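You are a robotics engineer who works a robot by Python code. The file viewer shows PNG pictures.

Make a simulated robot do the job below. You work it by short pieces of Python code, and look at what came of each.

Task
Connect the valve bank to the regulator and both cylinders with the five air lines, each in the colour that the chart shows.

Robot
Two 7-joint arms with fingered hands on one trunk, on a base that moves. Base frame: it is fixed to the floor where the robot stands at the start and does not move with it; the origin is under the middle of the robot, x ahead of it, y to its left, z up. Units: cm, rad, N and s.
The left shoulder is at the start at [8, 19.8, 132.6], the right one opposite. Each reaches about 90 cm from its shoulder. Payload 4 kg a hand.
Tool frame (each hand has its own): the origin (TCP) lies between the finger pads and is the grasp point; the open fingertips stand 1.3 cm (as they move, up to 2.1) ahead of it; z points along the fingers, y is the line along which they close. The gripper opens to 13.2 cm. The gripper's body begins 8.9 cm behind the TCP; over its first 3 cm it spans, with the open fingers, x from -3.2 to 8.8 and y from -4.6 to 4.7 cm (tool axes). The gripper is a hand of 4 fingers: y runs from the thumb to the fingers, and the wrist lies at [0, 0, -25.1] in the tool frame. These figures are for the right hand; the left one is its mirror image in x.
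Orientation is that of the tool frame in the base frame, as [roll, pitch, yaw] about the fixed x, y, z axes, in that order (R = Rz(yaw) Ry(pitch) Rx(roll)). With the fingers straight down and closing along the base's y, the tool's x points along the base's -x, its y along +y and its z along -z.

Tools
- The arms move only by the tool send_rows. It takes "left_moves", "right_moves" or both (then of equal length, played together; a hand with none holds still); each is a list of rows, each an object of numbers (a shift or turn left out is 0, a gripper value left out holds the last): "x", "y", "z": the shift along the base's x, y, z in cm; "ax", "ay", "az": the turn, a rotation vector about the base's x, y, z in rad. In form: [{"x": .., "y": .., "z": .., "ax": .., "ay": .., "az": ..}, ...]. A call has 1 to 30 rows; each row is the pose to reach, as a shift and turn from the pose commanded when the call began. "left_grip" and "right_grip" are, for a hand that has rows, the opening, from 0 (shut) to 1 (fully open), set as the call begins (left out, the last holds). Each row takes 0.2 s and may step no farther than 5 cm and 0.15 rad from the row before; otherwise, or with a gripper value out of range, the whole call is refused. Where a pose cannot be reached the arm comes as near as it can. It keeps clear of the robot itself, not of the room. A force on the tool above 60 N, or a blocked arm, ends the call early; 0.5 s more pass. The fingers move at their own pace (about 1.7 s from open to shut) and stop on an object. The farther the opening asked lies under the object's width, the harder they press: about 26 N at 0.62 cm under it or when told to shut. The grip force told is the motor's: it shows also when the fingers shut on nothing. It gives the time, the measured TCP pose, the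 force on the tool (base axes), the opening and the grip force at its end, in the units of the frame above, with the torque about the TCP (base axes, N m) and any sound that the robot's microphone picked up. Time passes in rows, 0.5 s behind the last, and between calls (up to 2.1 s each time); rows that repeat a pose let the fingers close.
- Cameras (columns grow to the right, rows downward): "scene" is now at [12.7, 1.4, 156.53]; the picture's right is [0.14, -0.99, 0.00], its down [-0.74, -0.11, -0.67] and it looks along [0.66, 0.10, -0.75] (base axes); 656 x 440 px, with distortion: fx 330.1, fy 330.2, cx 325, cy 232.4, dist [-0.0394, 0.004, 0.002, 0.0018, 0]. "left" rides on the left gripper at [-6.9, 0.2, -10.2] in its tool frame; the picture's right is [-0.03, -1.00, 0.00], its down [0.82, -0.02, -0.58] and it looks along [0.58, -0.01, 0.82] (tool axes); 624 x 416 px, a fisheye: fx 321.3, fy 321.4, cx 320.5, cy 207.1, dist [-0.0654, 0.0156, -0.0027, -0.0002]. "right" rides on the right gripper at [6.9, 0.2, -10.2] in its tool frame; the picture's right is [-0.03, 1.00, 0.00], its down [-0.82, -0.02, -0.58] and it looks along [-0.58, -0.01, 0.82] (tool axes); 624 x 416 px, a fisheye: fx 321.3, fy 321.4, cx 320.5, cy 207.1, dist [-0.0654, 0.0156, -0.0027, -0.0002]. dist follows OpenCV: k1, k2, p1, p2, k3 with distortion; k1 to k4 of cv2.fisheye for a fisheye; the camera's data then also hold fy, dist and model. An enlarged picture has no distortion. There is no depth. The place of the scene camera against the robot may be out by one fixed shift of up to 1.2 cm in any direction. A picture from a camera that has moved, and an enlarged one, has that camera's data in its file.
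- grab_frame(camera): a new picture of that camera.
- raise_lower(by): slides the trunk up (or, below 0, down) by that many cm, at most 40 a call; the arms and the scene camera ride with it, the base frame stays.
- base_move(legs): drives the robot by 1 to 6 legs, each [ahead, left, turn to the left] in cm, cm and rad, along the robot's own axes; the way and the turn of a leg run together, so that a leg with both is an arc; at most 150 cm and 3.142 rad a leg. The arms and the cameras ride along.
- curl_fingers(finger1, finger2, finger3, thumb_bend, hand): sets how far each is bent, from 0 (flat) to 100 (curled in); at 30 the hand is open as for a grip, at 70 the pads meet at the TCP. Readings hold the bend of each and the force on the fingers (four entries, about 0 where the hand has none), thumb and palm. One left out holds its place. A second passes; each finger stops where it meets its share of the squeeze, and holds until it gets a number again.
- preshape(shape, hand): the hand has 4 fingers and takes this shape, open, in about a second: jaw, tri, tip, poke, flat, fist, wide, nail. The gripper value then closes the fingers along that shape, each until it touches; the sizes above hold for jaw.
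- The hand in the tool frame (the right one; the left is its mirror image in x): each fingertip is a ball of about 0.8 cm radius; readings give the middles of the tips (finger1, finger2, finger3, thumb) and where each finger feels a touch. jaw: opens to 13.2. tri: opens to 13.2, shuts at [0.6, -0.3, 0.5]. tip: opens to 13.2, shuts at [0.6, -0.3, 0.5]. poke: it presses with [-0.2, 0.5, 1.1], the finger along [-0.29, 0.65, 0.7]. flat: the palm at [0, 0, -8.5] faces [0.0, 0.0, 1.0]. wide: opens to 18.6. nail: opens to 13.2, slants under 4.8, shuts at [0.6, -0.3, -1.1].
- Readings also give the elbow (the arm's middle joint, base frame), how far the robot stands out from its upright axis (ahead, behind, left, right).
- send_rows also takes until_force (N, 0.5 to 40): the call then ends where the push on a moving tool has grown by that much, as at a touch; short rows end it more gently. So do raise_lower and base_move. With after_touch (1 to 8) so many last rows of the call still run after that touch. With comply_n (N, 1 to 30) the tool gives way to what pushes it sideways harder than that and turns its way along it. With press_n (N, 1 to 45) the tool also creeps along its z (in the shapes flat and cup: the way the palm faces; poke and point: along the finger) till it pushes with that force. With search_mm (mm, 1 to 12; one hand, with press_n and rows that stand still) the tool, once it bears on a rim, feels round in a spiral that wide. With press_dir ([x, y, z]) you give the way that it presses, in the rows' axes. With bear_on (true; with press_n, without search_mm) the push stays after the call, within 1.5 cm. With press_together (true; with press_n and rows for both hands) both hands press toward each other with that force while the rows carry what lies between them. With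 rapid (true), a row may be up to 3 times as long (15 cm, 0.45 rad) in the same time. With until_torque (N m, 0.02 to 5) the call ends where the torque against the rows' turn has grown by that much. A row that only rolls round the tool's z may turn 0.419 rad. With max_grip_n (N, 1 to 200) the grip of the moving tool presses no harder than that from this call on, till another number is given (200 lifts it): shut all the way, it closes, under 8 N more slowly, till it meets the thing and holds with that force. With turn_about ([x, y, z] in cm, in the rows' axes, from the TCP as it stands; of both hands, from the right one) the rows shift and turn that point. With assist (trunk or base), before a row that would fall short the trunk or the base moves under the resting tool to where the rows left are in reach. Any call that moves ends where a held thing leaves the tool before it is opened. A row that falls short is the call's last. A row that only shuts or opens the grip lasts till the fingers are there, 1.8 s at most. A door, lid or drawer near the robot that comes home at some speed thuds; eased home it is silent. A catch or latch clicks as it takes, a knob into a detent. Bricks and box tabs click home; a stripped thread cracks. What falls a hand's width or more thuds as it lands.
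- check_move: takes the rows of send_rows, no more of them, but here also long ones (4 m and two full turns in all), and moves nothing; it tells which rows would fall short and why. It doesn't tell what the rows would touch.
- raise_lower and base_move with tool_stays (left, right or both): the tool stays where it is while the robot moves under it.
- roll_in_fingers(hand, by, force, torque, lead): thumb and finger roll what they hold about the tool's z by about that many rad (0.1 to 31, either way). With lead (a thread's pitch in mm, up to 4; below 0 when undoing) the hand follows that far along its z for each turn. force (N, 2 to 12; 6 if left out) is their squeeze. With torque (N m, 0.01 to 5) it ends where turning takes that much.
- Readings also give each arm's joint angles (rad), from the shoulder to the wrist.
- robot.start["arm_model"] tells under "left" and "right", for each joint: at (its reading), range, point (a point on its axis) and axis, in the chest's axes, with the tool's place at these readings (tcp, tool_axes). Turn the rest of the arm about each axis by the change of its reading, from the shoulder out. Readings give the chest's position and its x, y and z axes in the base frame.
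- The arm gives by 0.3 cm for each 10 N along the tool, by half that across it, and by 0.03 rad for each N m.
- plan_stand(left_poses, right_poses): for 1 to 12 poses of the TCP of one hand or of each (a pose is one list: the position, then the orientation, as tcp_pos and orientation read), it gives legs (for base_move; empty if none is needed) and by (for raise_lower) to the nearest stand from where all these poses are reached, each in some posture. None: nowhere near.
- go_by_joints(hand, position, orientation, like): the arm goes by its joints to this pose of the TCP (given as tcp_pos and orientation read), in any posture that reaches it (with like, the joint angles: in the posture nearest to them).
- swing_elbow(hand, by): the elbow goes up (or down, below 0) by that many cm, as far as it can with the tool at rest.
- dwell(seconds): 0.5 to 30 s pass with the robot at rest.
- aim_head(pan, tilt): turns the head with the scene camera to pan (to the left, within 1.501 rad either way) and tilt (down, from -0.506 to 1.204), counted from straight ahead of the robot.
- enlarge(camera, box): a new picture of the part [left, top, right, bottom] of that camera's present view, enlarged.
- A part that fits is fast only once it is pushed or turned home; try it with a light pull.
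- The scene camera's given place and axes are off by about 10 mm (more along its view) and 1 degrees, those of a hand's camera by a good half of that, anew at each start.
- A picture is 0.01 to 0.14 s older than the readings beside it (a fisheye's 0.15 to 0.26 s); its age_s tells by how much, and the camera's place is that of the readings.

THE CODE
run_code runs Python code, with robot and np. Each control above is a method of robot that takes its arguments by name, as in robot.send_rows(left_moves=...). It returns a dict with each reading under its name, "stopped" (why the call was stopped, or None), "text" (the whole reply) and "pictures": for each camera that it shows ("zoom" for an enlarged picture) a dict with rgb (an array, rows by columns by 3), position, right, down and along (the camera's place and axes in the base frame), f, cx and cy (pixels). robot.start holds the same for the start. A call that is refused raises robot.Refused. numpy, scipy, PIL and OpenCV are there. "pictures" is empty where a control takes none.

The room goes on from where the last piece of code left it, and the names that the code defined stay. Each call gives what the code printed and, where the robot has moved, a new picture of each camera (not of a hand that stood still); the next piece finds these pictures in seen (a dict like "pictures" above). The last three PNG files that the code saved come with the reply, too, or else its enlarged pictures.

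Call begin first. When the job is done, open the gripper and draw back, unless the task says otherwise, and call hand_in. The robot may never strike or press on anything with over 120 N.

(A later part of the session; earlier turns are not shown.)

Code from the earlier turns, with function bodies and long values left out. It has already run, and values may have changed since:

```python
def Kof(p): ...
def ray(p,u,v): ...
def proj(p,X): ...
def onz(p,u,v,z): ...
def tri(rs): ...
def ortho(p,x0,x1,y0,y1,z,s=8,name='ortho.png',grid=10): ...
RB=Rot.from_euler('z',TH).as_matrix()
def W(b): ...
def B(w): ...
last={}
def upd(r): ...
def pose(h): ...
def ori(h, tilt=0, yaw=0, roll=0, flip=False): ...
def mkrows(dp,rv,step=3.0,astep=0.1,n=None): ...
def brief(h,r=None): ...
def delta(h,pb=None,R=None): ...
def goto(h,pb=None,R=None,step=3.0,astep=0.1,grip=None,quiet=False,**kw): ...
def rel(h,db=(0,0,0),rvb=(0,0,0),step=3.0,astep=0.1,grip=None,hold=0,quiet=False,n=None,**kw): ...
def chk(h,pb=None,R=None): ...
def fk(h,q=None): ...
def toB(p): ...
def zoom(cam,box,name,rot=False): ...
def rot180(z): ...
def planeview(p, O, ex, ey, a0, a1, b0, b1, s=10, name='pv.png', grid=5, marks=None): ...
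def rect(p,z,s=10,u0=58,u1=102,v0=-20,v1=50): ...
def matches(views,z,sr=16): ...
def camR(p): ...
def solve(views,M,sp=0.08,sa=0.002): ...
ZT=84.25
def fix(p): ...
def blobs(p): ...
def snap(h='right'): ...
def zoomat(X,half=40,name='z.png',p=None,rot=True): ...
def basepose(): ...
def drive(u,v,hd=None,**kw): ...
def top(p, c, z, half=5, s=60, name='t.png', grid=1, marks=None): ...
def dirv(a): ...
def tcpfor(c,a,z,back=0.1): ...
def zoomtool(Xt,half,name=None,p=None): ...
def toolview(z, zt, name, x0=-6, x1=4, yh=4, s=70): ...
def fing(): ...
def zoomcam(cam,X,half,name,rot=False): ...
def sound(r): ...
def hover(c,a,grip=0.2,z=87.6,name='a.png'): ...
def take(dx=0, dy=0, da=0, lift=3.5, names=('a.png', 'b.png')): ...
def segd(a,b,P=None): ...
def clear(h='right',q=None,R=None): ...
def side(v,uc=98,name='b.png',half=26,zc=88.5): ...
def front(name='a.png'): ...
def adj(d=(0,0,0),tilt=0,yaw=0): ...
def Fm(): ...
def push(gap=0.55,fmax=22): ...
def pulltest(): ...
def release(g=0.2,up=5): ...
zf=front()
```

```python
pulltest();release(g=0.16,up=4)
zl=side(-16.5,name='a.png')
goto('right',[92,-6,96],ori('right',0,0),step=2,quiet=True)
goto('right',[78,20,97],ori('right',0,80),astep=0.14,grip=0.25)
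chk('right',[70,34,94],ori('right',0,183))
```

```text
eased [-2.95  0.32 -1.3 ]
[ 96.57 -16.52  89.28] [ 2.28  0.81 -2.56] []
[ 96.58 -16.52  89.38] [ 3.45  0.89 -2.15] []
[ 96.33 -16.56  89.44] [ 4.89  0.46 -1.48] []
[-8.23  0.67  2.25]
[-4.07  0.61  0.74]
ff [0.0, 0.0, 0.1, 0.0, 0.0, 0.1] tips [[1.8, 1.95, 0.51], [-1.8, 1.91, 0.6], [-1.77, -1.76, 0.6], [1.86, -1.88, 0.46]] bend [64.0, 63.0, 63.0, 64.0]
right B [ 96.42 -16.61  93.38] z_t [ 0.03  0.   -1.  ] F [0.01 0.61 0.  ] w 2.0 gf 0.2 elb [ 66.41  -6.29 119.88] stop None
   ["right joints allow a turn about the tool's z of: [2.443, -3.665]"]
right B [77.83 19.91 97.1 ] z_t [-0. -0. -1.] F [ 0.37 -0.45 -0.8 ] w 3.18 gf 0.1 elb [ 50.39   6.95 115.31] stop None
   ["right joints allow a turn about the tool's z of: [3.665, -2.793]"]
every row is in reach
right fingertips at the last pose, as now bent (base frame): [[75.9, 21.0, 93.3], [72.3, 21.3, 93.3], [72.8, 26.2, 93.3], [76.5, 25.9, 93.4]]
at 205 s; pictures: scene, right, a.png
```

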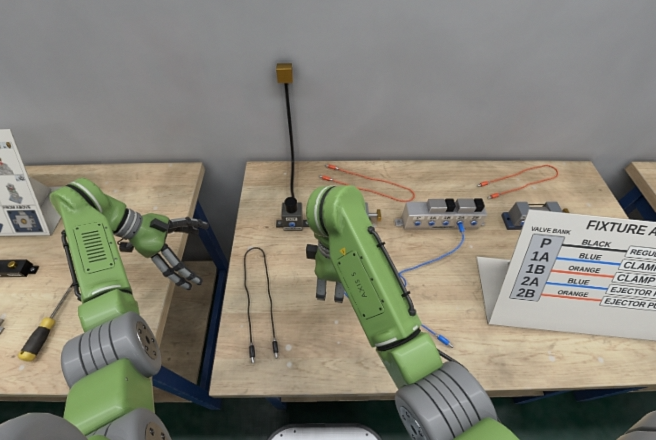

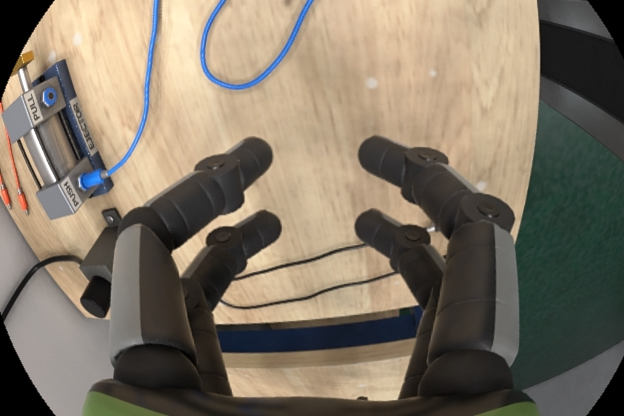

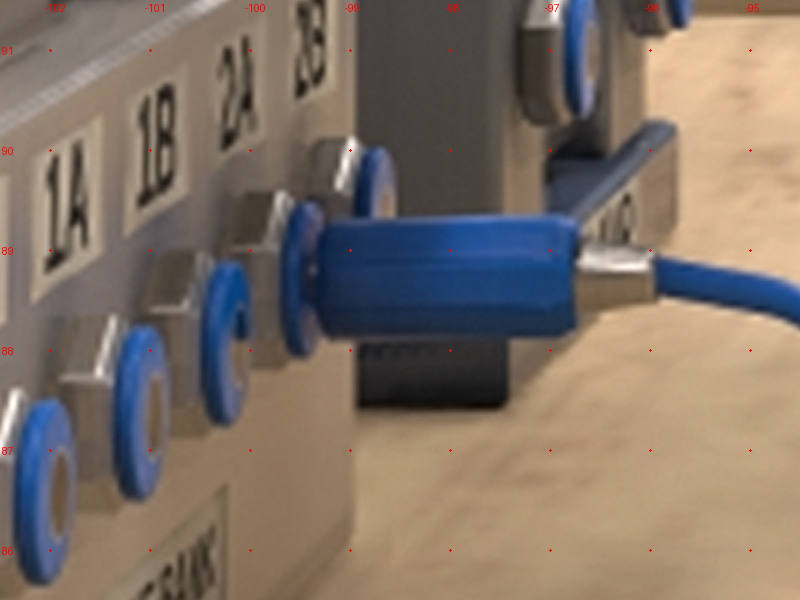

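```python
def above(v,name,yaw=0):
    # camera right above the collar
    goto('right',[99.5+7.0,v,96],ori('right',0,0),astep=0.14,quiet=True)
def inspect(v,name,tilt=0):
    upd(robot.dwell(seconds=0.5))
    z=zoomat([98.6,v,88.2],50,None);top(z,[98.6,v],88.2,half=3,s=100,name=name);return z
goto('right',[90,10,98],ori('right',0,0),astep=0.14,quiet=True,grip=0.6)
chk('right',[102,20,96],ori('right',0,0))
goto('right',[101,20,96],ori('right',0,0));inspect(20.05,'a.png')
goto('right',[98,0,98],ori('right',0,0),quiet=True)
goto('right',[98.5,-12,96],ori('right',0,0));print(clear());inspect(-16.5,'b.png')
```

```text
right hand would fall short: row 4 (row 4: the arm is stretched; short by 1.3 cm and 0.0 rad; the last pose is in reach with the trunk moved by -5.0 cm; with assist the robot looks for a place from which the rows are in reach)
right fingertips at the last pose, as now bent (base frame): [[102.6, 10.0, 95.5], [106.2, 9.5, 95.6], [104.8, 0.0, 95.6], [101.1, 0.6, 95.6]]
right B [100.85  20.02  96.11] z_t [-0.  0. -1.] F [ 0.6  -0.62 -1.3 ] w 7.86 gf 0.1 elb [ 71.88  11.36 129.1 ] stop None
   ["right joints allow a turn about the tool's z of: [1.571, -4.363]"]
right B [ 98.56 -11.92  96.18] z_t [-0.  0. -1.] F [ 1.11 -0.65  0.7 ] w 7.86 gf 0.2 elb [ 68.54  -4.85 121.54] stop None
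   ["right joints allow a turn about the tool's z of: [2.269, -3.665]"]
{'l2': np.float64(19.8), 'elb': np.float64(11.5), 'fore': np.float64(9.7), 'wrist': np.float64(8.7), 'hand': np.float64(8.1), 'cam': np.float64(6.9)}
at 214 s; pictures: scene, right, a.png, b.png
```

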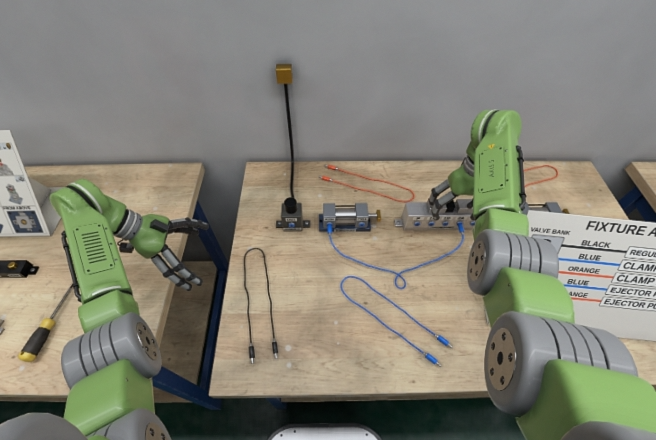

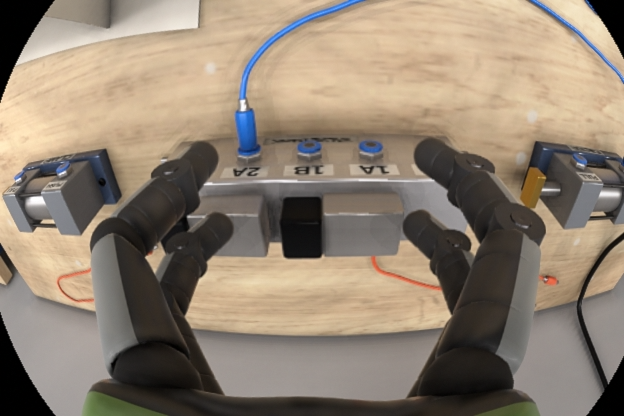

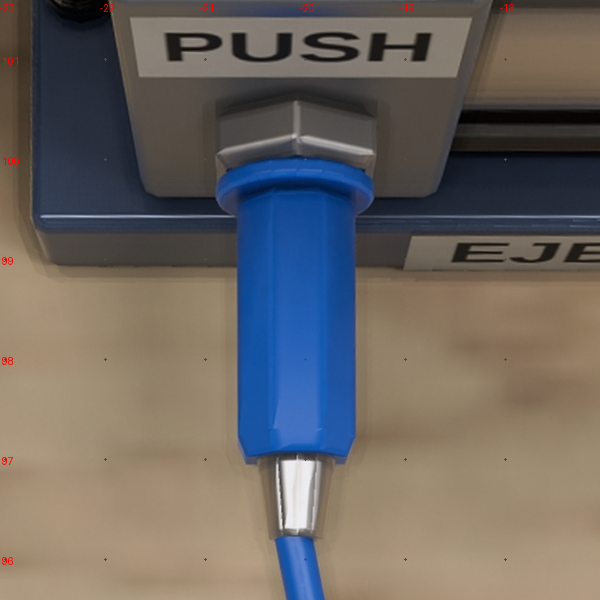

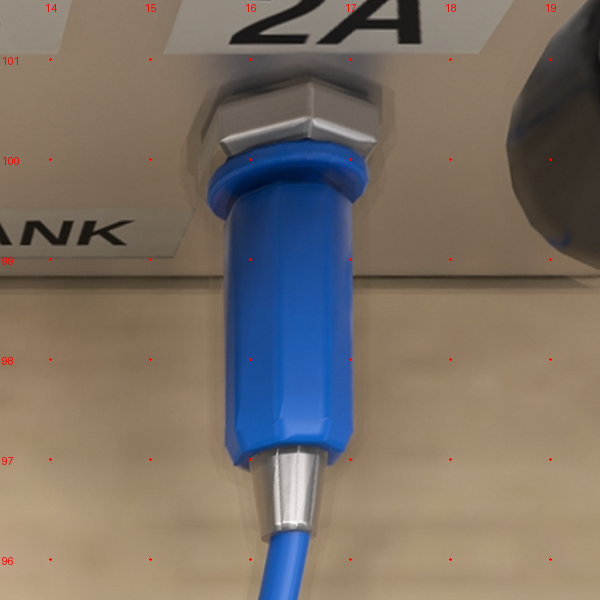

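```python
goto('right',[96.4,-16.5,93],ori('right',1,0),grip=0.18,quiet=True,step=1);rel('right',hold=3,quiet=True)
goto('right',[96.35,-16.5,89.0],ori('right',1,0),step=1)
zf=front('a.png')
rel('right',grip=0,hold=5);fing()
for i in range(6):
    r=rel('right',(0.25,0,0),hold=3,quiet=True);F=Fm();print(B(last['right_tcp_pos']),F,sound(r))
    if F[0]<-18 or r['stopped']:break
side(-16.5,name='b.png')
def letgo(g=0.16,up=4):
    for i in range(3):
        F=Fm()
        if F[0]>-4: break
        rel('right',((F[0]+2.5)/22.,0,0),hold=3,n=3,quiet=True)
    print('eased',Fm())
    rel('right',grip=g,hold=4,quiet=True);fing()
    rel('right',(0,0,up),step=1.5)
letgo()
side(-16.5,name='c.png')
```

```text
right B [ 96.33 -16.5   88.86] z_t [ 0.02 -0.   -1.  ] F [ 0.72 -0.1   0.  ] w 2.47 gf 0.2 elb [ 67.18  -6.71 120.1 ] stop None
   ["right joints allow a turn about the tool's z of: [2.269, -3.665]"]
right B [ 96.33 -16.53  89.03] z_t [ 0.02 -0.   -1.  ] F [-0.2  -0.03  2.8 ] w 0.01 gf 25.5 elb [ 66.92  -6.65 119.86] stop None
   ["right joints allow a turn about the tool's z of: [2.269, -3.665]"]
ff [0.0, 21.7, 21.0, 0.1, 0.0, 0.0] tips [[1.8, 0.39, 0.59], [-1.75, 0.64, 0.42], [-1.75, -0.74, 0.42], [1.91, -0.22, 0.39]] bend [71.0, 71.0, 71.0, 70.0]
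[ 96.34 -16.53  89.02] [-5.41  0.36  3.77] []
[ 96.41 -16.48  89.15] [-11.32   0.69   4.8 ] []
[ 96.61 -16.52  89.1 ] [-13.82   0.55   5.3 ] []
[ 96.66 -16.54  89.09] [-18.79   1.65   7.78] []
eased [-3.25  0.43  2.55]
ff [0.0, 0.0, 0.1, 0.0, 0.0, 0.0] tips [[1.82, 1.87, 0.54], [-1.79, 1.86, 0.57], [-1.74, -1.94, 0.58], [1.84, -1.84, 0.53]] bend [64.0, 63.0, 63.0, 63.0]
right B [ 96.84 -16.6   92.98] z_t [ 0.02 -0.   -1.  ] F [-0.83  0.18  0.4 ] w 2.15 gf 0.2 elb [ 66.8   -6.63 120.21] stop None
   ["right joints allow a turn about the tool's z of: [2.269, -3.665]"]
at 228 s; pictures: scene, right, a.png, b.png, c.png
```

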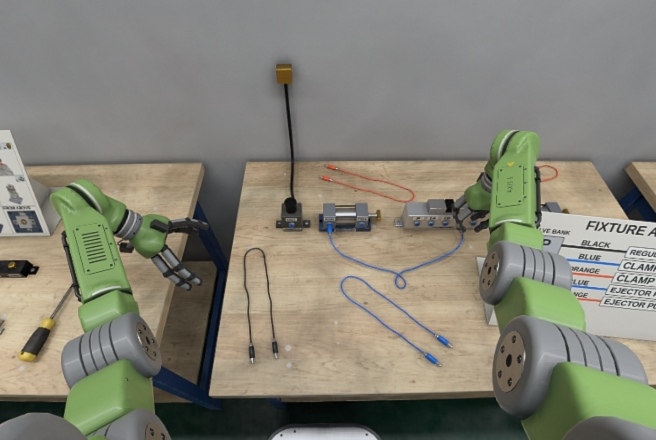

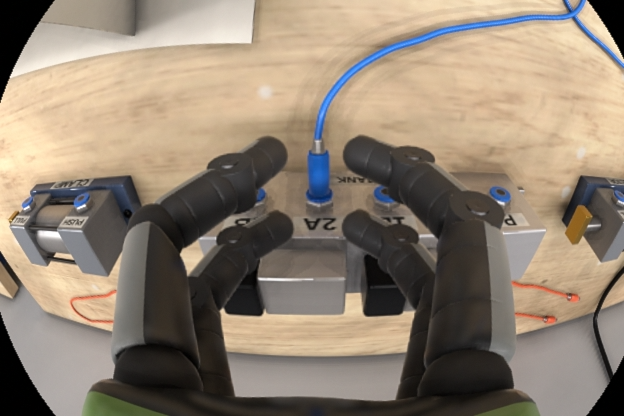

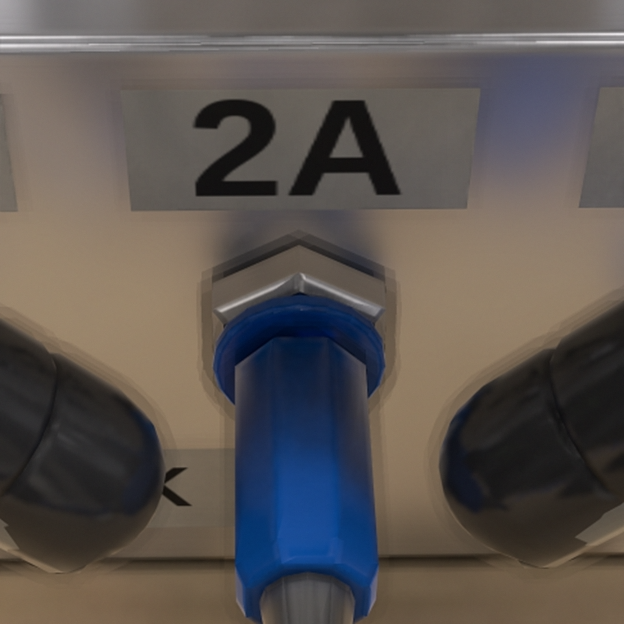

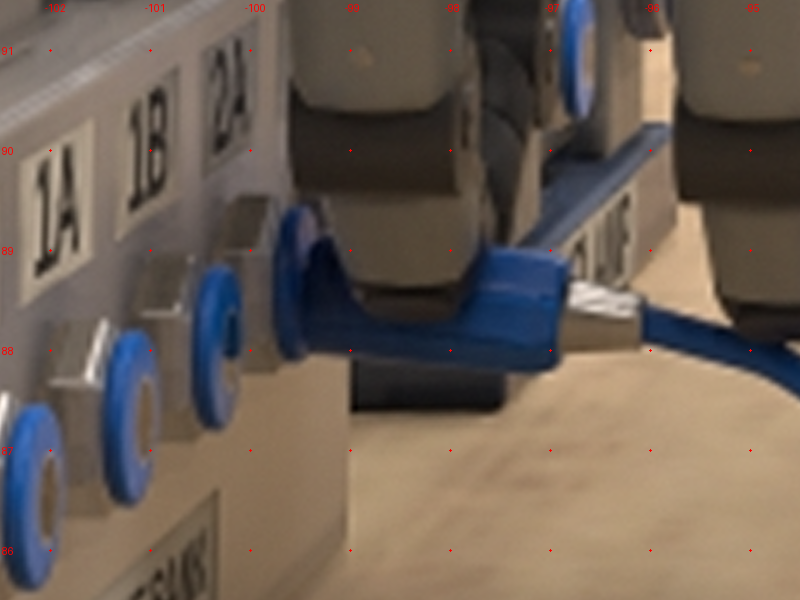

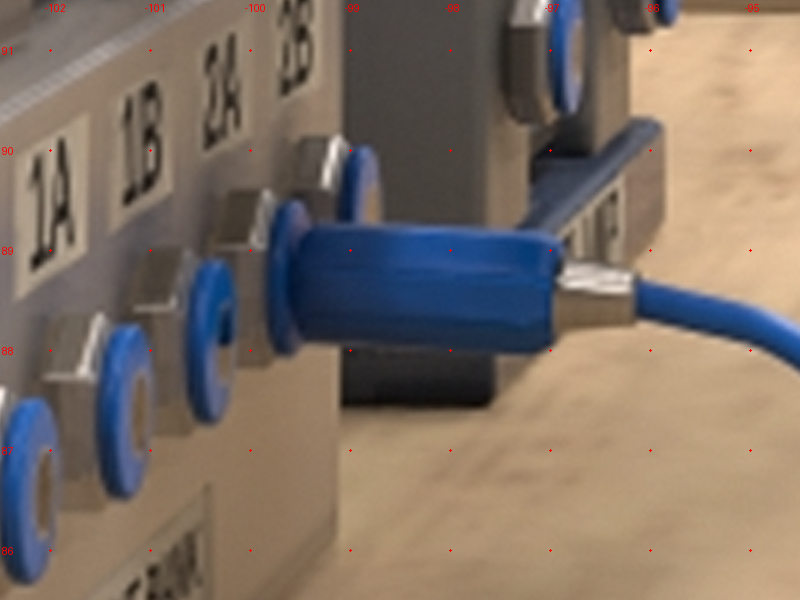

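```python
goto('right',[92,-6,97],ori('right',0,0),step=2,quiet=True)
goto('right',[78,20,97],ori('right',0,80),astep=0.14,grip=0.3,quiet=True)
goto('right',[72,33.5,93],ori('right',0,183),astep=0.14)
upd(robot.dwell(seconds=0.5))
p=snap();z=zoomat([67,35,ZT+.6],110,None,p);top(z,[67,36],ZT+.6,half=6,s=55,name='a.png')
```

```text
right B [71.98 33.56 92.9 ] z_t [-0.  0. -1.] F [-1.3  -0.09  0.3 ] w 3.91 gf 0.0 elb [ 50.14  11.26 114.05] stop None
   ["right joints allow a turn about the tool's z of: [4.887, -1.396]"]
at 237 s; pictures: scene, right, a.png
```

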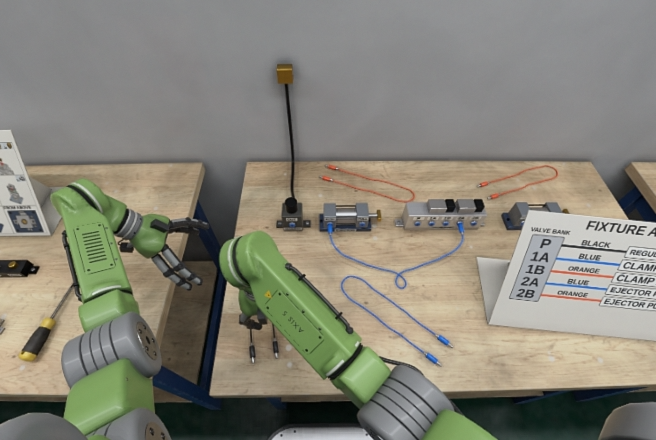

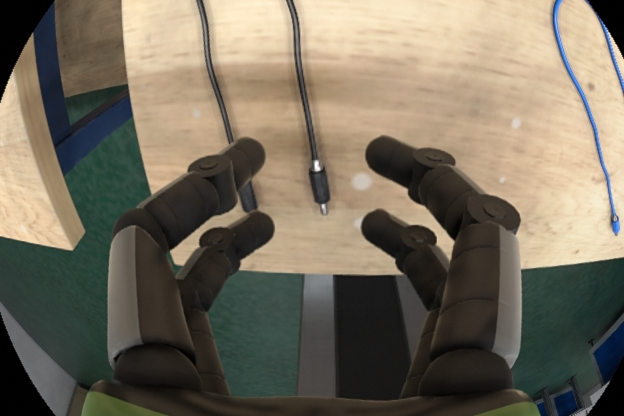

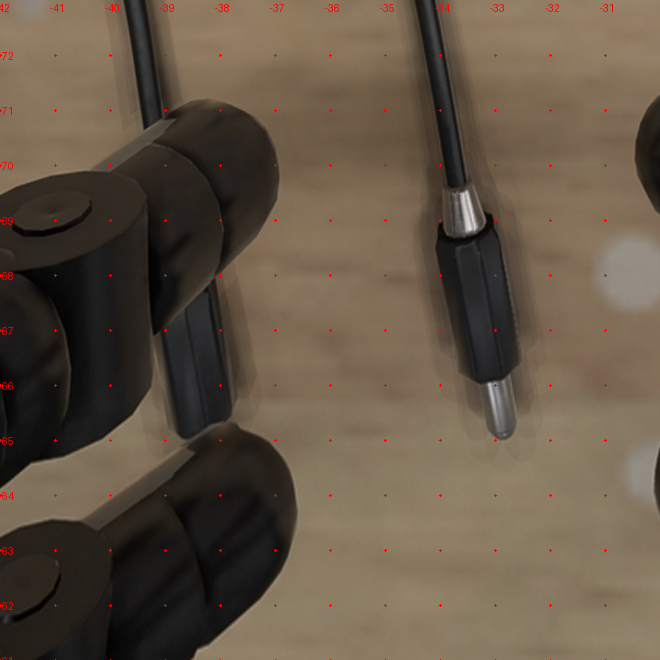

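```python
def take(dx=0,dy=0,da=0,lift=3.5,names=('a.png','b.png')):
    t,R=pose('right');Rb=RB.T@R
    d=-Rb[:,0]*dx+Rb[:,1]*dy;d[2]=86.4-t[2]
    rel('right',d,(0,0,np.radians(da)),quiet=True,step=1)
    for k in range(3):
        r=upd(robot.send_rows(right_moves=mkrows(np.array([0,0,-1.5 if k==0 else -1.0]),np.zeros(3),n=8),until_force=4));print('touch',B(last['right_tcp_pos']),bool(r['stopped']))
        zz=zoomtool([-0.5,0,0.6],110);toolview(zz,0.6,names[0])
        rel('right',grip=0,hold=6,quiet=True);print('gf',last['right_gripper_force']);fing()
        if last['right_gripper_force']>18: break
        rel('right',grip=0.18,hold=4,quiet=True)
    else:
        print('no firm grip');return zz
    rel('right',(0,0,lift),step=0.7,quiet=True);brief('right');fing()
    zz=zoomtool([-0.5,0,0.6],110);toolview(zz,1.0,names[1]);return zz
hover([67.65,33.33],190,grip=0.18)
```

```text
right B [69.36 33.61 87.49] z_t [ 0.   -0.01 -1.  ] F [-0.1  1.4  0.4] w 2.44 gf 0.1 elb [ 48.7   10.91 112.06] stop None
at 238 s; pictures: scene, right, a.png
```

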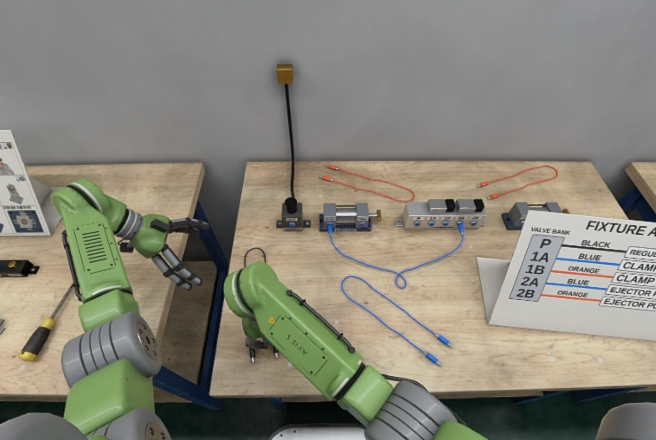

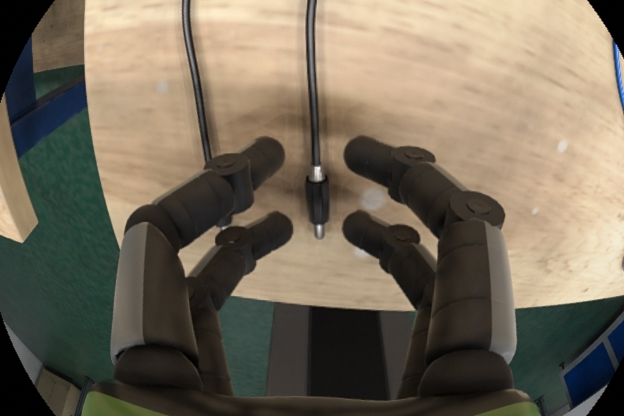

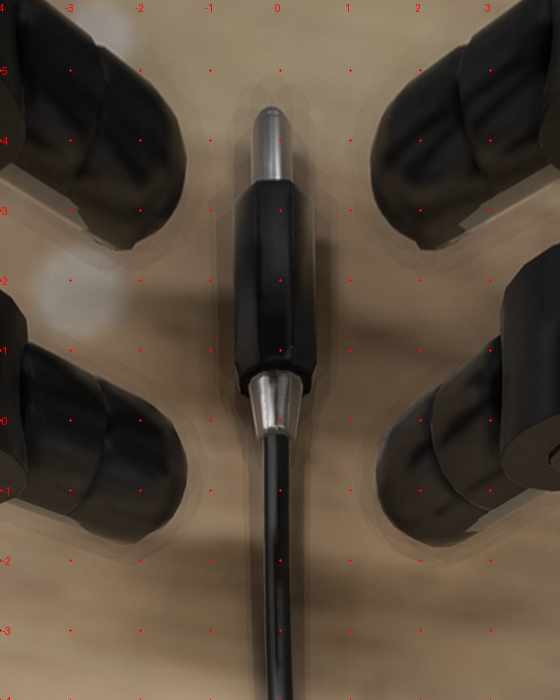

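```python
zz=take(dx=-0.25,dy=0.08,da=1,lift=5)
```

```text
touch [69.74 33.71 85.49] True
gf 10.6
ff [0.0, 6.3, 7.7, 0.0, 0.0, 0.1] tips [[1.78, 0.51, 0.6], [-1.76, 1.14, 0.35], [-1.76, -0.92, 0.47], [1.89, -0.44, 0.46]] bend [71.0, 69.0, 70.0, 70.0]
touch [69.72 33.71 85.44] True
gf 5.1
ff [0.0, 4.8, 3.9, 0.0, 0.0, 0.0] tips [[1.8, 0.52, 0.7], [-1.79, 0.93, 0.32], [-1.85, -0.92, 0.37], [1.89, -0.4, 0.49]] bend [70.0, 70.0, 70.0, 70.0]
touch [69.69 33.64 85.41] True
gf 25.8
ff [0.0, 20.7, 19.9, 0.0, 0.0, 0.0] tips [[1.8, 0.58, 0.64], [-1.85, 0.81, 0.38], [-1.78, -0.82, 0.34], [1.95, -0.07, 0.37]] bend [70.0, 70.0, 70.0, 70.0]
right B [69.57 33.56 90.48] z_t [ 0. -0. -1.] F [-0.63 -0.5  -0.2 ] w 0.0 gf 26.1 elb [ 48.86  10.6  112.86] stop None
ff [0.1, 19.6, 20.2, 0.1, 0.0, 0.0] tips [[1.8, 0.58, 0.64], [-1.84, 0.74, 0.44], [-1.84, -0.79, 0.44], [1.88, 0.1, 0.47]] bend [70.0, 71.0, 70.0, 70.0]
at 258 s; pictures: scene, right, a.png, b.png
```

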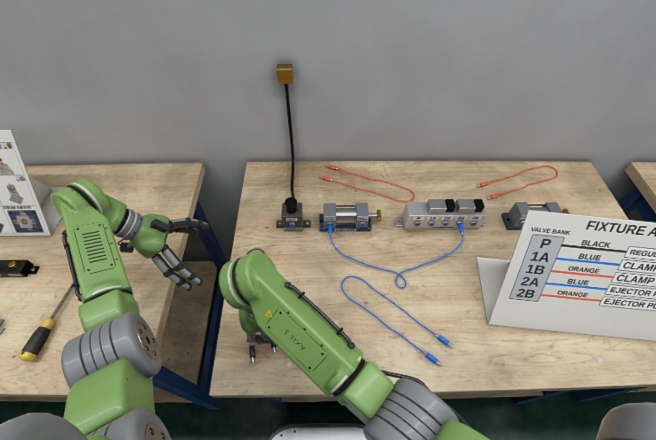

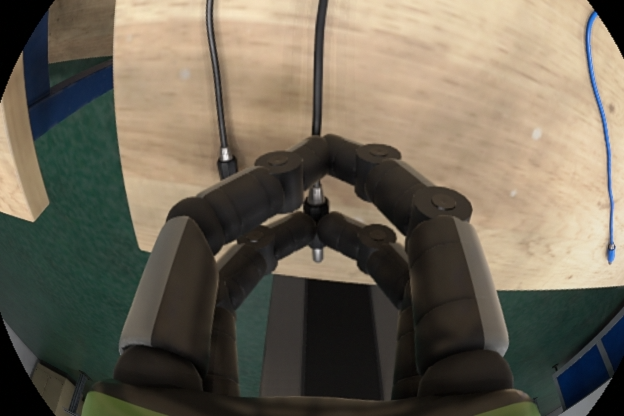

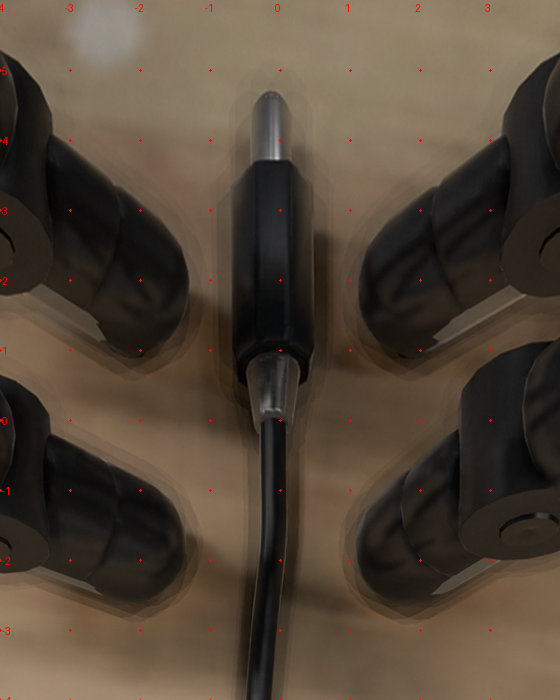

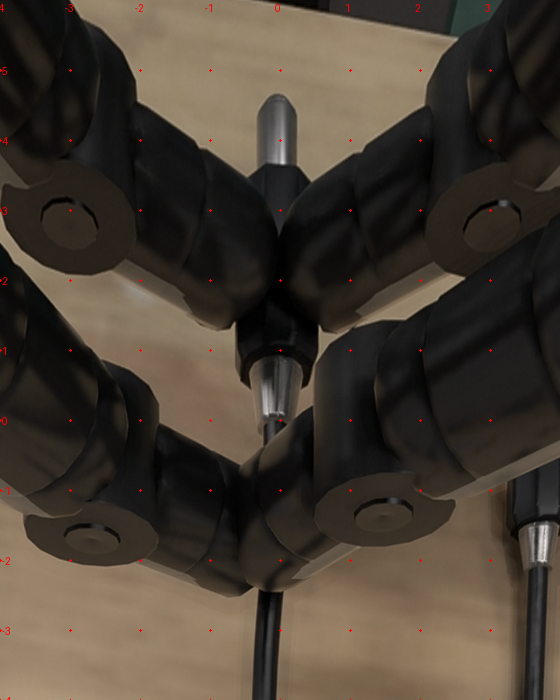

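```python
goto('right',[74,33,99],ori('right',0,110),astep=0.12,step=2,quiet=True)
goto('right',[86,31,99],ori('right',0,0),astep=0.12,step=2)
goto('right',[92,31,90],ori('right',1,0),step=1.5,quiet=True)
goto('right',[93.8,31,89.3],ori('right',1,0),step=1);fing()
upd(robot.dwell(seconds=0.5))
zf=front();print(zf['tcp']);zl=side(31,half=45)
```

```text
right B [86.16 30.76 98.88] z_t [-0. -0. -1.] F [-0.35  0.35 -0.1 ] w 0.0 gf 26.4 elb [ 60.77  14.8  116.36] stop None
   ["right joints allow a turn about the tool's z of: [1.92, -4.363]"]
right B [93.93 31.15 89.24] z_t [ 0.02  0.   -1.  ] F [0.82 0.62 0.3 ] w 0.0 gf 26.1 elb [ 67.5   16.72 124.27] stop None
   ["right joints allow a turn about the tool's z of: [1.396, -4.538]"]
ff [0.0, 20.0, 20.6, 0.1, 0.0, 0.1] tips [[1.8, 0.58, 0.64], [-1.84, 0.74, 0.44], [-1.84, -0.79, 0.44], [1.88, 0.1, 0.47]] bend [70.0, 71.0, 70.0, 70.0]
[93.92 31.14 89.16]
at 269 s; pictures: scene, right, a.png, b.png
```

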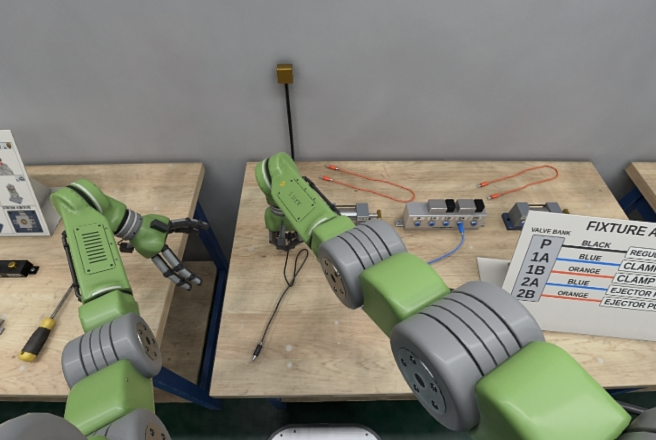

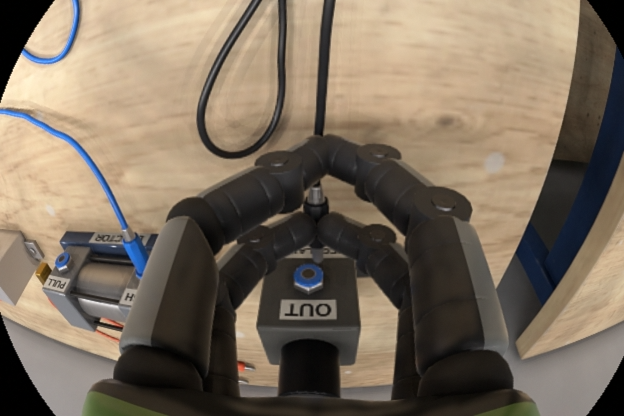

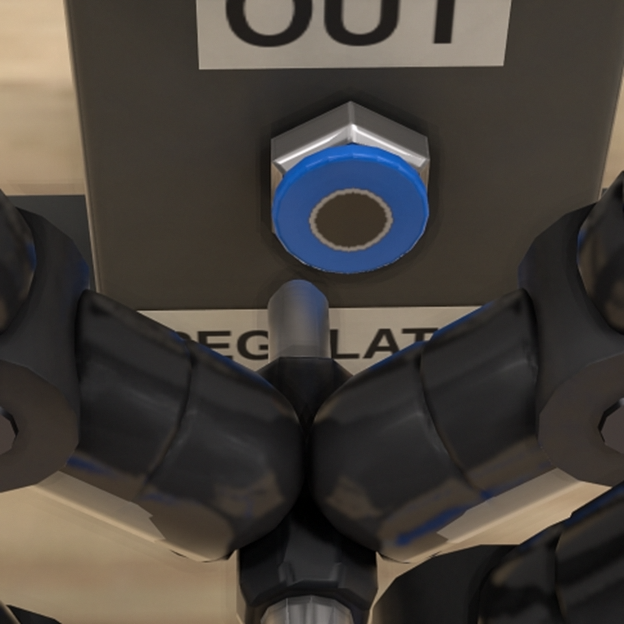

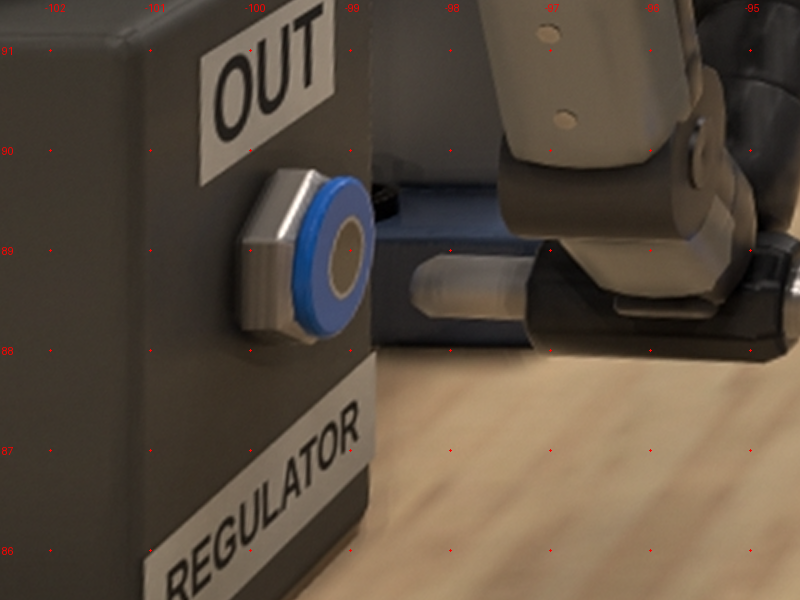

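```python
r=upd(robot.raise_lower(by=-12,tool_stays='both'));brief('right',r);brief('left')
adj((0.3,-0.5,0.1),tilt=-1.5)
chk('right',[97.8,30.6,89.3])
zf=front();print(zf['tcp']);zl=side(30.6,half=45)
```

```text
right B [93.8  31.03 89.17] z_t [ 0.02  0.   -1.  ] F [ 0.79  0.12 -0.7 ] w 0.0 gf 25.5 elb [ 66.38  16.32 110.47] stop None
left B [85.93 51.96 96.21] z_t [ 0.05 -0.57 -0.82] F [-0.08 -0.11  0.5 ] w 13.23 gf 0.1 elb [ 57.91  51.03 111.07] stop None
right B [94.01 30.42 89.48] z_t [-0.01  0.   -1.  ] F [ 0.48  0.88 -0.3 ] w 0.0 gf 25.5 elb [ 67.09  16.04 111.61] stop None
every row is in reach
right fingertips at the last pose, as now bent (base frame): [[99.5, 17.1, 88.7], [103.1, 16.6, 88.8], [102.9, 15.2, 88.8], [99.4, 16.6, 88.9]]
[93.95 30.46 89.51]
at 272 s; pictures: scene, right, a.png, b.png
```

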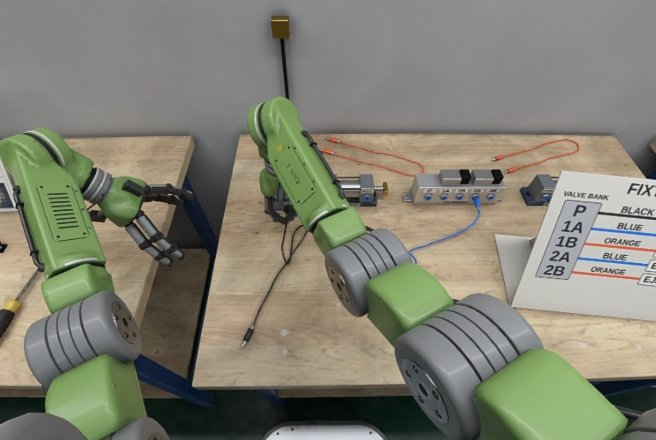

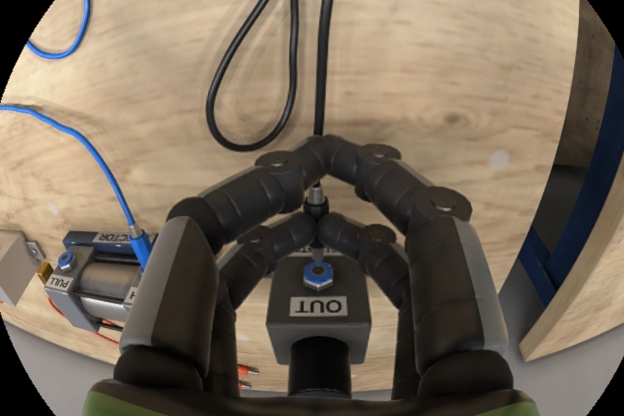

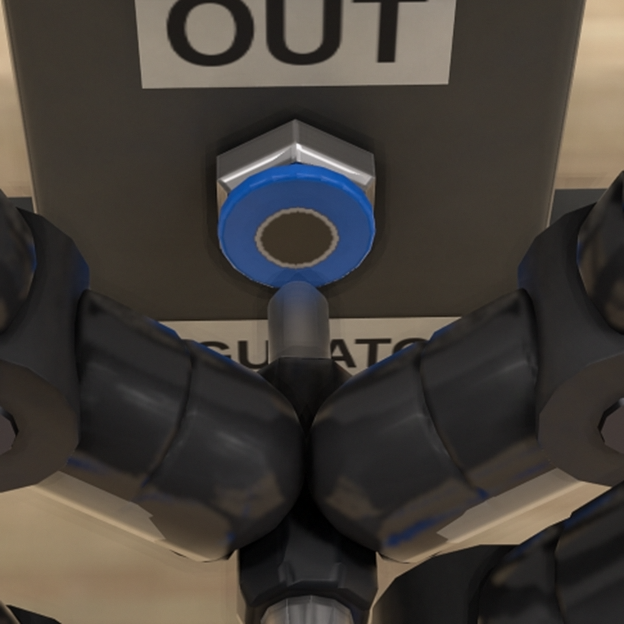

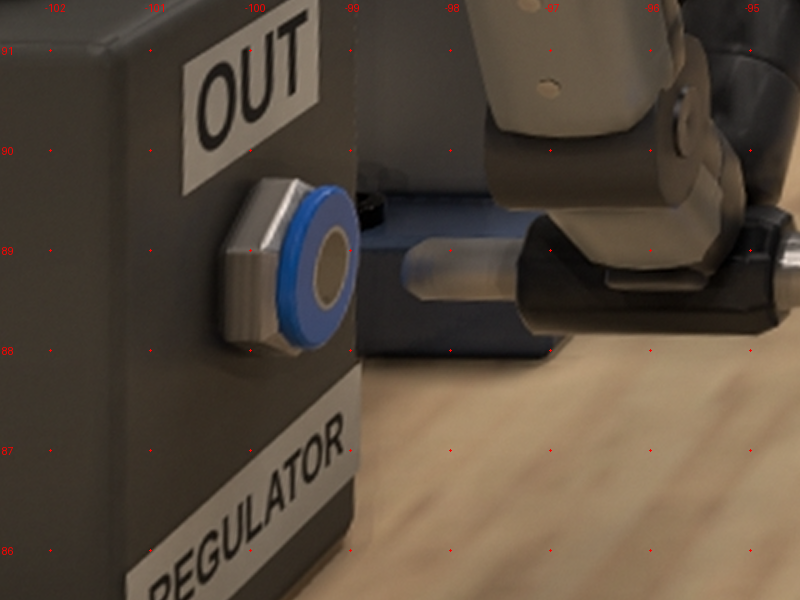

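```python
def seat(gap):
    push(gap)
def finish(g=0.16,up=4):
    F=Fm();rel('right',((F[0]+1)/22.,0,0),hold=3,n=4,quiet=True);print('eased',Fm())
    for i in range(8):
        r=rel('right',(-0.1,0,0),hold=3,quiet=True);F=Fm()
        if F[0]>2.5: break
    print('pull',B(last['right_tcp_pos']),F)
    rel('right',(0.5,0,0),hold=2,n=2,quiet=True)
    for i in range(6):
        r=rel('right',(0.2,0,0),hold=3,quiet=True);F=Fm()
        if F[0]<-17 or r['stopped']:break
    print('home',B(last['right_tcp_pos']),F)
    letgo(g,up)
push(0.7)
zf=front();zl=side(30.6,half=45)
```

```text
0.80 [94.79 30.51 89.51] went 0.78 [0.08 0.03 0.14] []
1.05 [95.17 30.56 89.4 ] went 1.16 [-0.98  0.17 -0.36] []
1.30 [95.27 30.5  89.5 ] went 1.26 [-2.92  0.26 -1.  ] []
1.55 [95.55 30.49 89.36] went 1.54 [-3.37 -0.2  -0.68] []
1.80 [95.58 30.57 89.37] went 1.57 [-7.4   0.34  0.09] []
2.05 [95.72 30.4  89.55] went 1.71 [-10.31   0.27   0.14] []
2.30 [96.6  30.35 89.65] went 2.59 [-5.15  0.27  1.87] []
2.55 [96.76 30.47 89.59] went 2.75 [-1.   -1.4   3.46] []
2.80 [97.13 30.41 89.66] went 3.12 [-1.06 -0.1   3.01] []
3.05 [97.23 30.55 89.53] went 3.22 [-2.79 -0.64  3.58] []
3.30 [97.27 30.54 89.49] went 3.26 [-6.63  0.6   4.19] []
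3.55 [97.27 30.57 89.48] went 3.26 [-12.89   0.29   6.28] []
3.80 [97.44 30.61 89.55] went 3.43 [-14.33  -0.24   6.47] []
4.05 [97.44 30.61 89.55] went 3.43 [-14.33  -0.24   6.47] []
4.30 [97.43 30.58 89.55] went 3.42 [-12.27   1.64   4.42] []
4.55 [97.43 30.58 89.55] went 3.42 [-12.27   1.64   4.42] []
4.80 [97.43 30.58 89.56] went 3.42 [-16.01   2.07   4.5 ] []
5.05 [97.43 30.58 89.55] went 3.42 [-16.01   2.07   4.5 ] []
ff [0.0, 0.0, 0.1, 0.1, 0.1, 0.1] tips [[1.8, 0.58, 0.64], [-1.72, 0.48, 0.2], [-1.89, -0.43, 0.18], [1.94, 0.01, 0.26]] bend [71.0, 72.0, 72.0, 71.0]
at 291 s; pictures: scene, right, a.png, b.png
```

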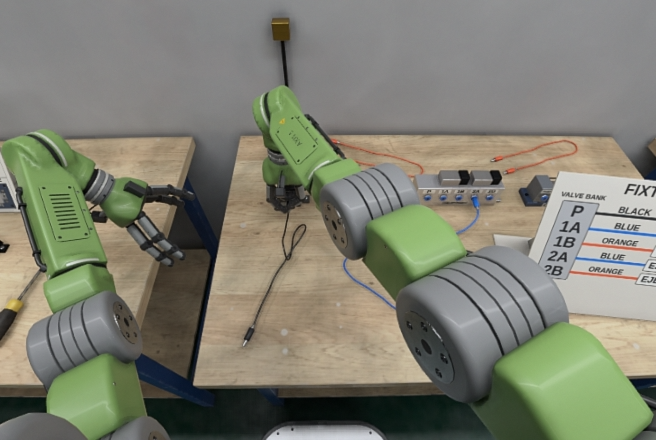

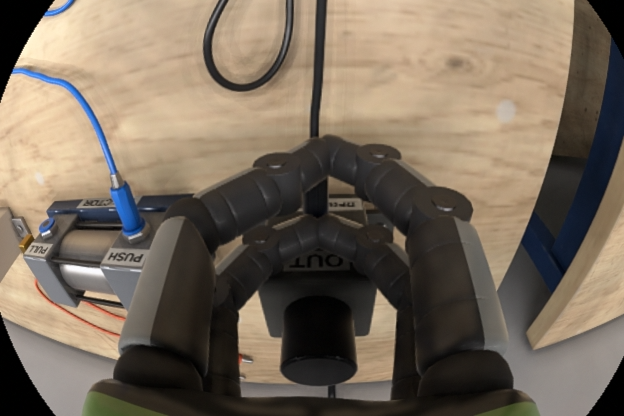

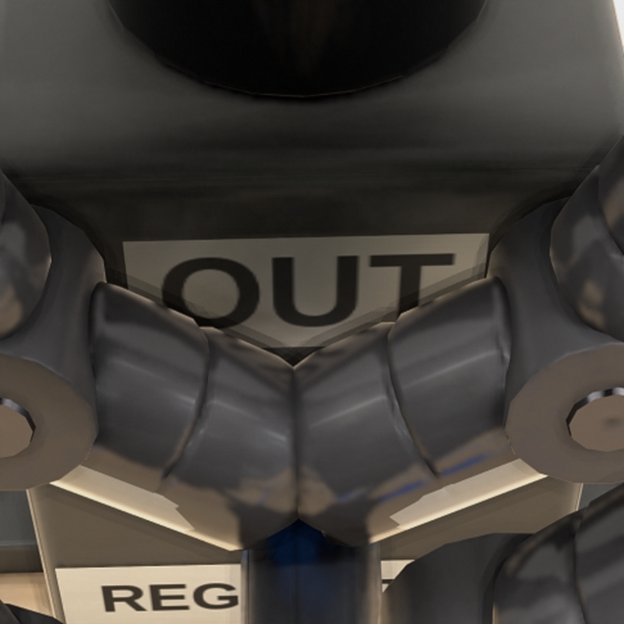

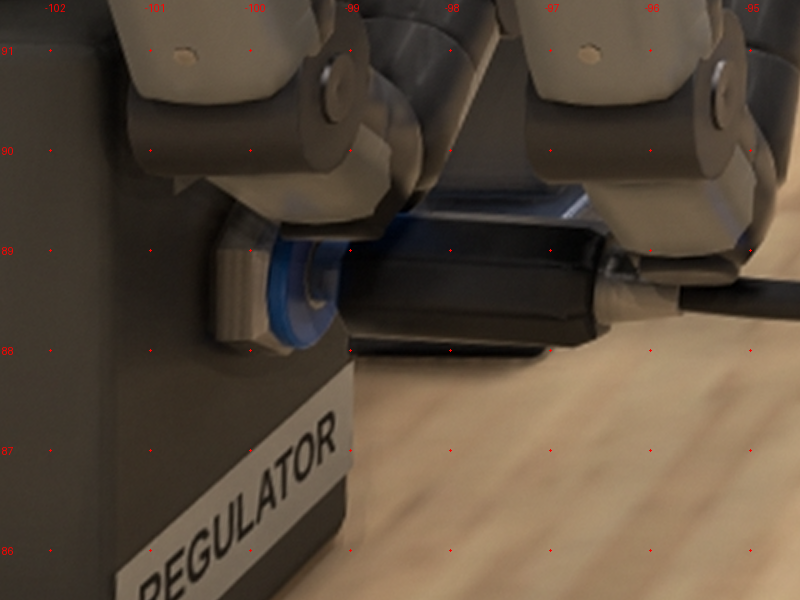

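```python
rel('right',(-1.0,0,0.3),hold=2,n=3)
rel('right',grip=0.2,hold=4,quiet=True)
goto('right',[95.9,30.55,90.2],ori('right',0,0),step=1)
upd(robot.dwell(seconds=0.5))
zf=zoomtool([-2,0,1.5],70,'a.png');zl=side(30.6,half=45)
```

```text
right B [97.02 30.3  89.97] z_t [-0.01  0.01 -1.  ] F [-0.41  0.04  0.  ] w 0.0 gf 25.8 elb [ 69.22  16.52 116.04] stop None
   ["right joints allow a turn about the tool's z of: [1.571, -4.363]"]
right B [95.79 30.61 90.2 ] z_t [ 0. -0. -1.] F [-0.09  0.59 -0.7 ] w 2.58 gf 0.0 elb [ 68.39  16.23 113.91] stop None
   ["right joints allow a turn about the tool's z of: [1.571, -4.363]"]
at 295 s; pictures: scene, right, a.png, b.png
```

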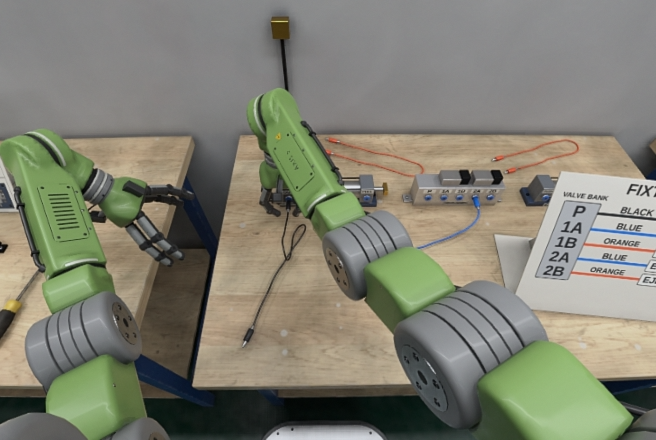

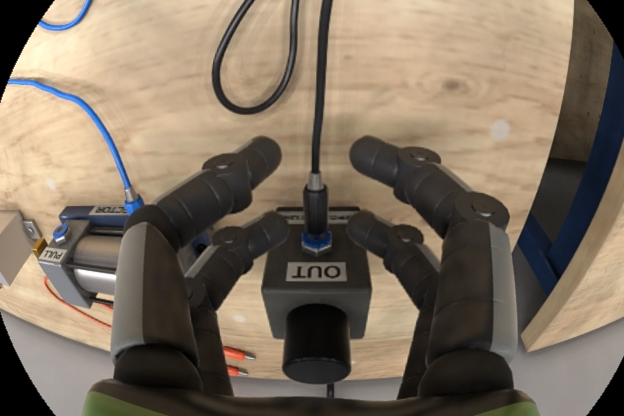

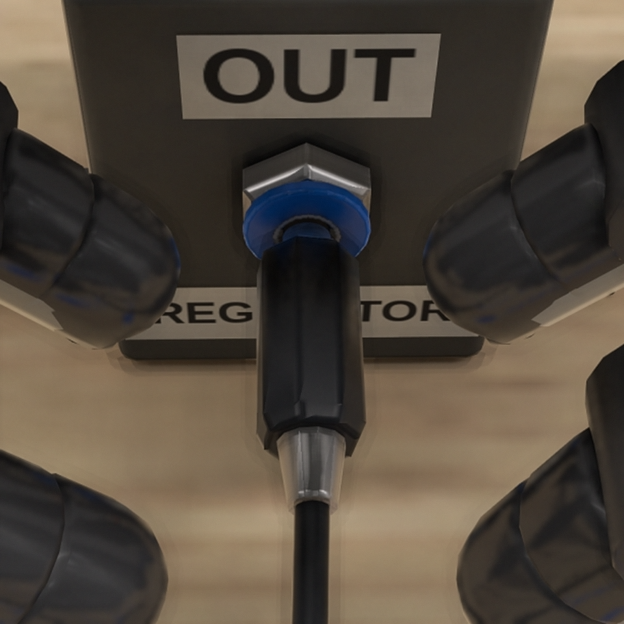

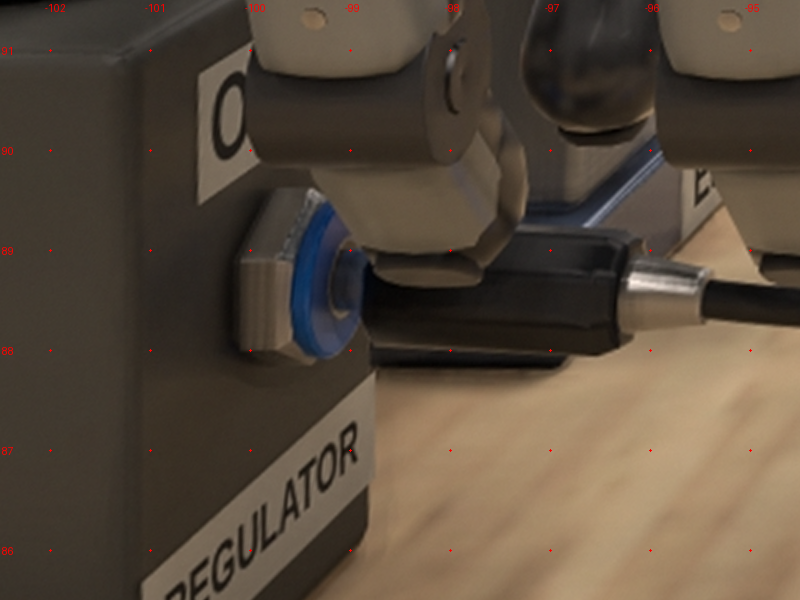

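```python
goto('right',[96.0,30.55,88.55],ori('right',0,0),step=0.7,quiet=True)
rel('right',grip=0,hold=6);fing();print(last.get('right_touch'))
zf=front();zl=side(30.6,half=45)
def gripok(): 
    f=last['right_finger forces'];return min(f[1],f[2])>8
```

```text
right B [95.89 30.56 88.52] z_t [-0. -0. -1.] F [ 0.49  1.49 -0.3 ] w 0.0 gf 25.8 elb [ 68.64  16.39 114.17] stop None
   ["right joints allow a turn about the tool's z of: [1.571, -4.363]"]
ff [0.0, 24.2, 22.9, 0.0, 0.1, 0.0] tips [[1.79, 0.6, 0.38], [-1.85, 1.11, 0.49], [-1.87, -1.16, 0.55], [1.9, -0.49, 0.67]] bend [71.0, 69.0, 69.0, 70.0]
[None, [-1.79, 0.61, 0.47], [-1.81, -0.54, 0.38], None]
at 299 s; pictures: scene, right, a.png, b.png
```

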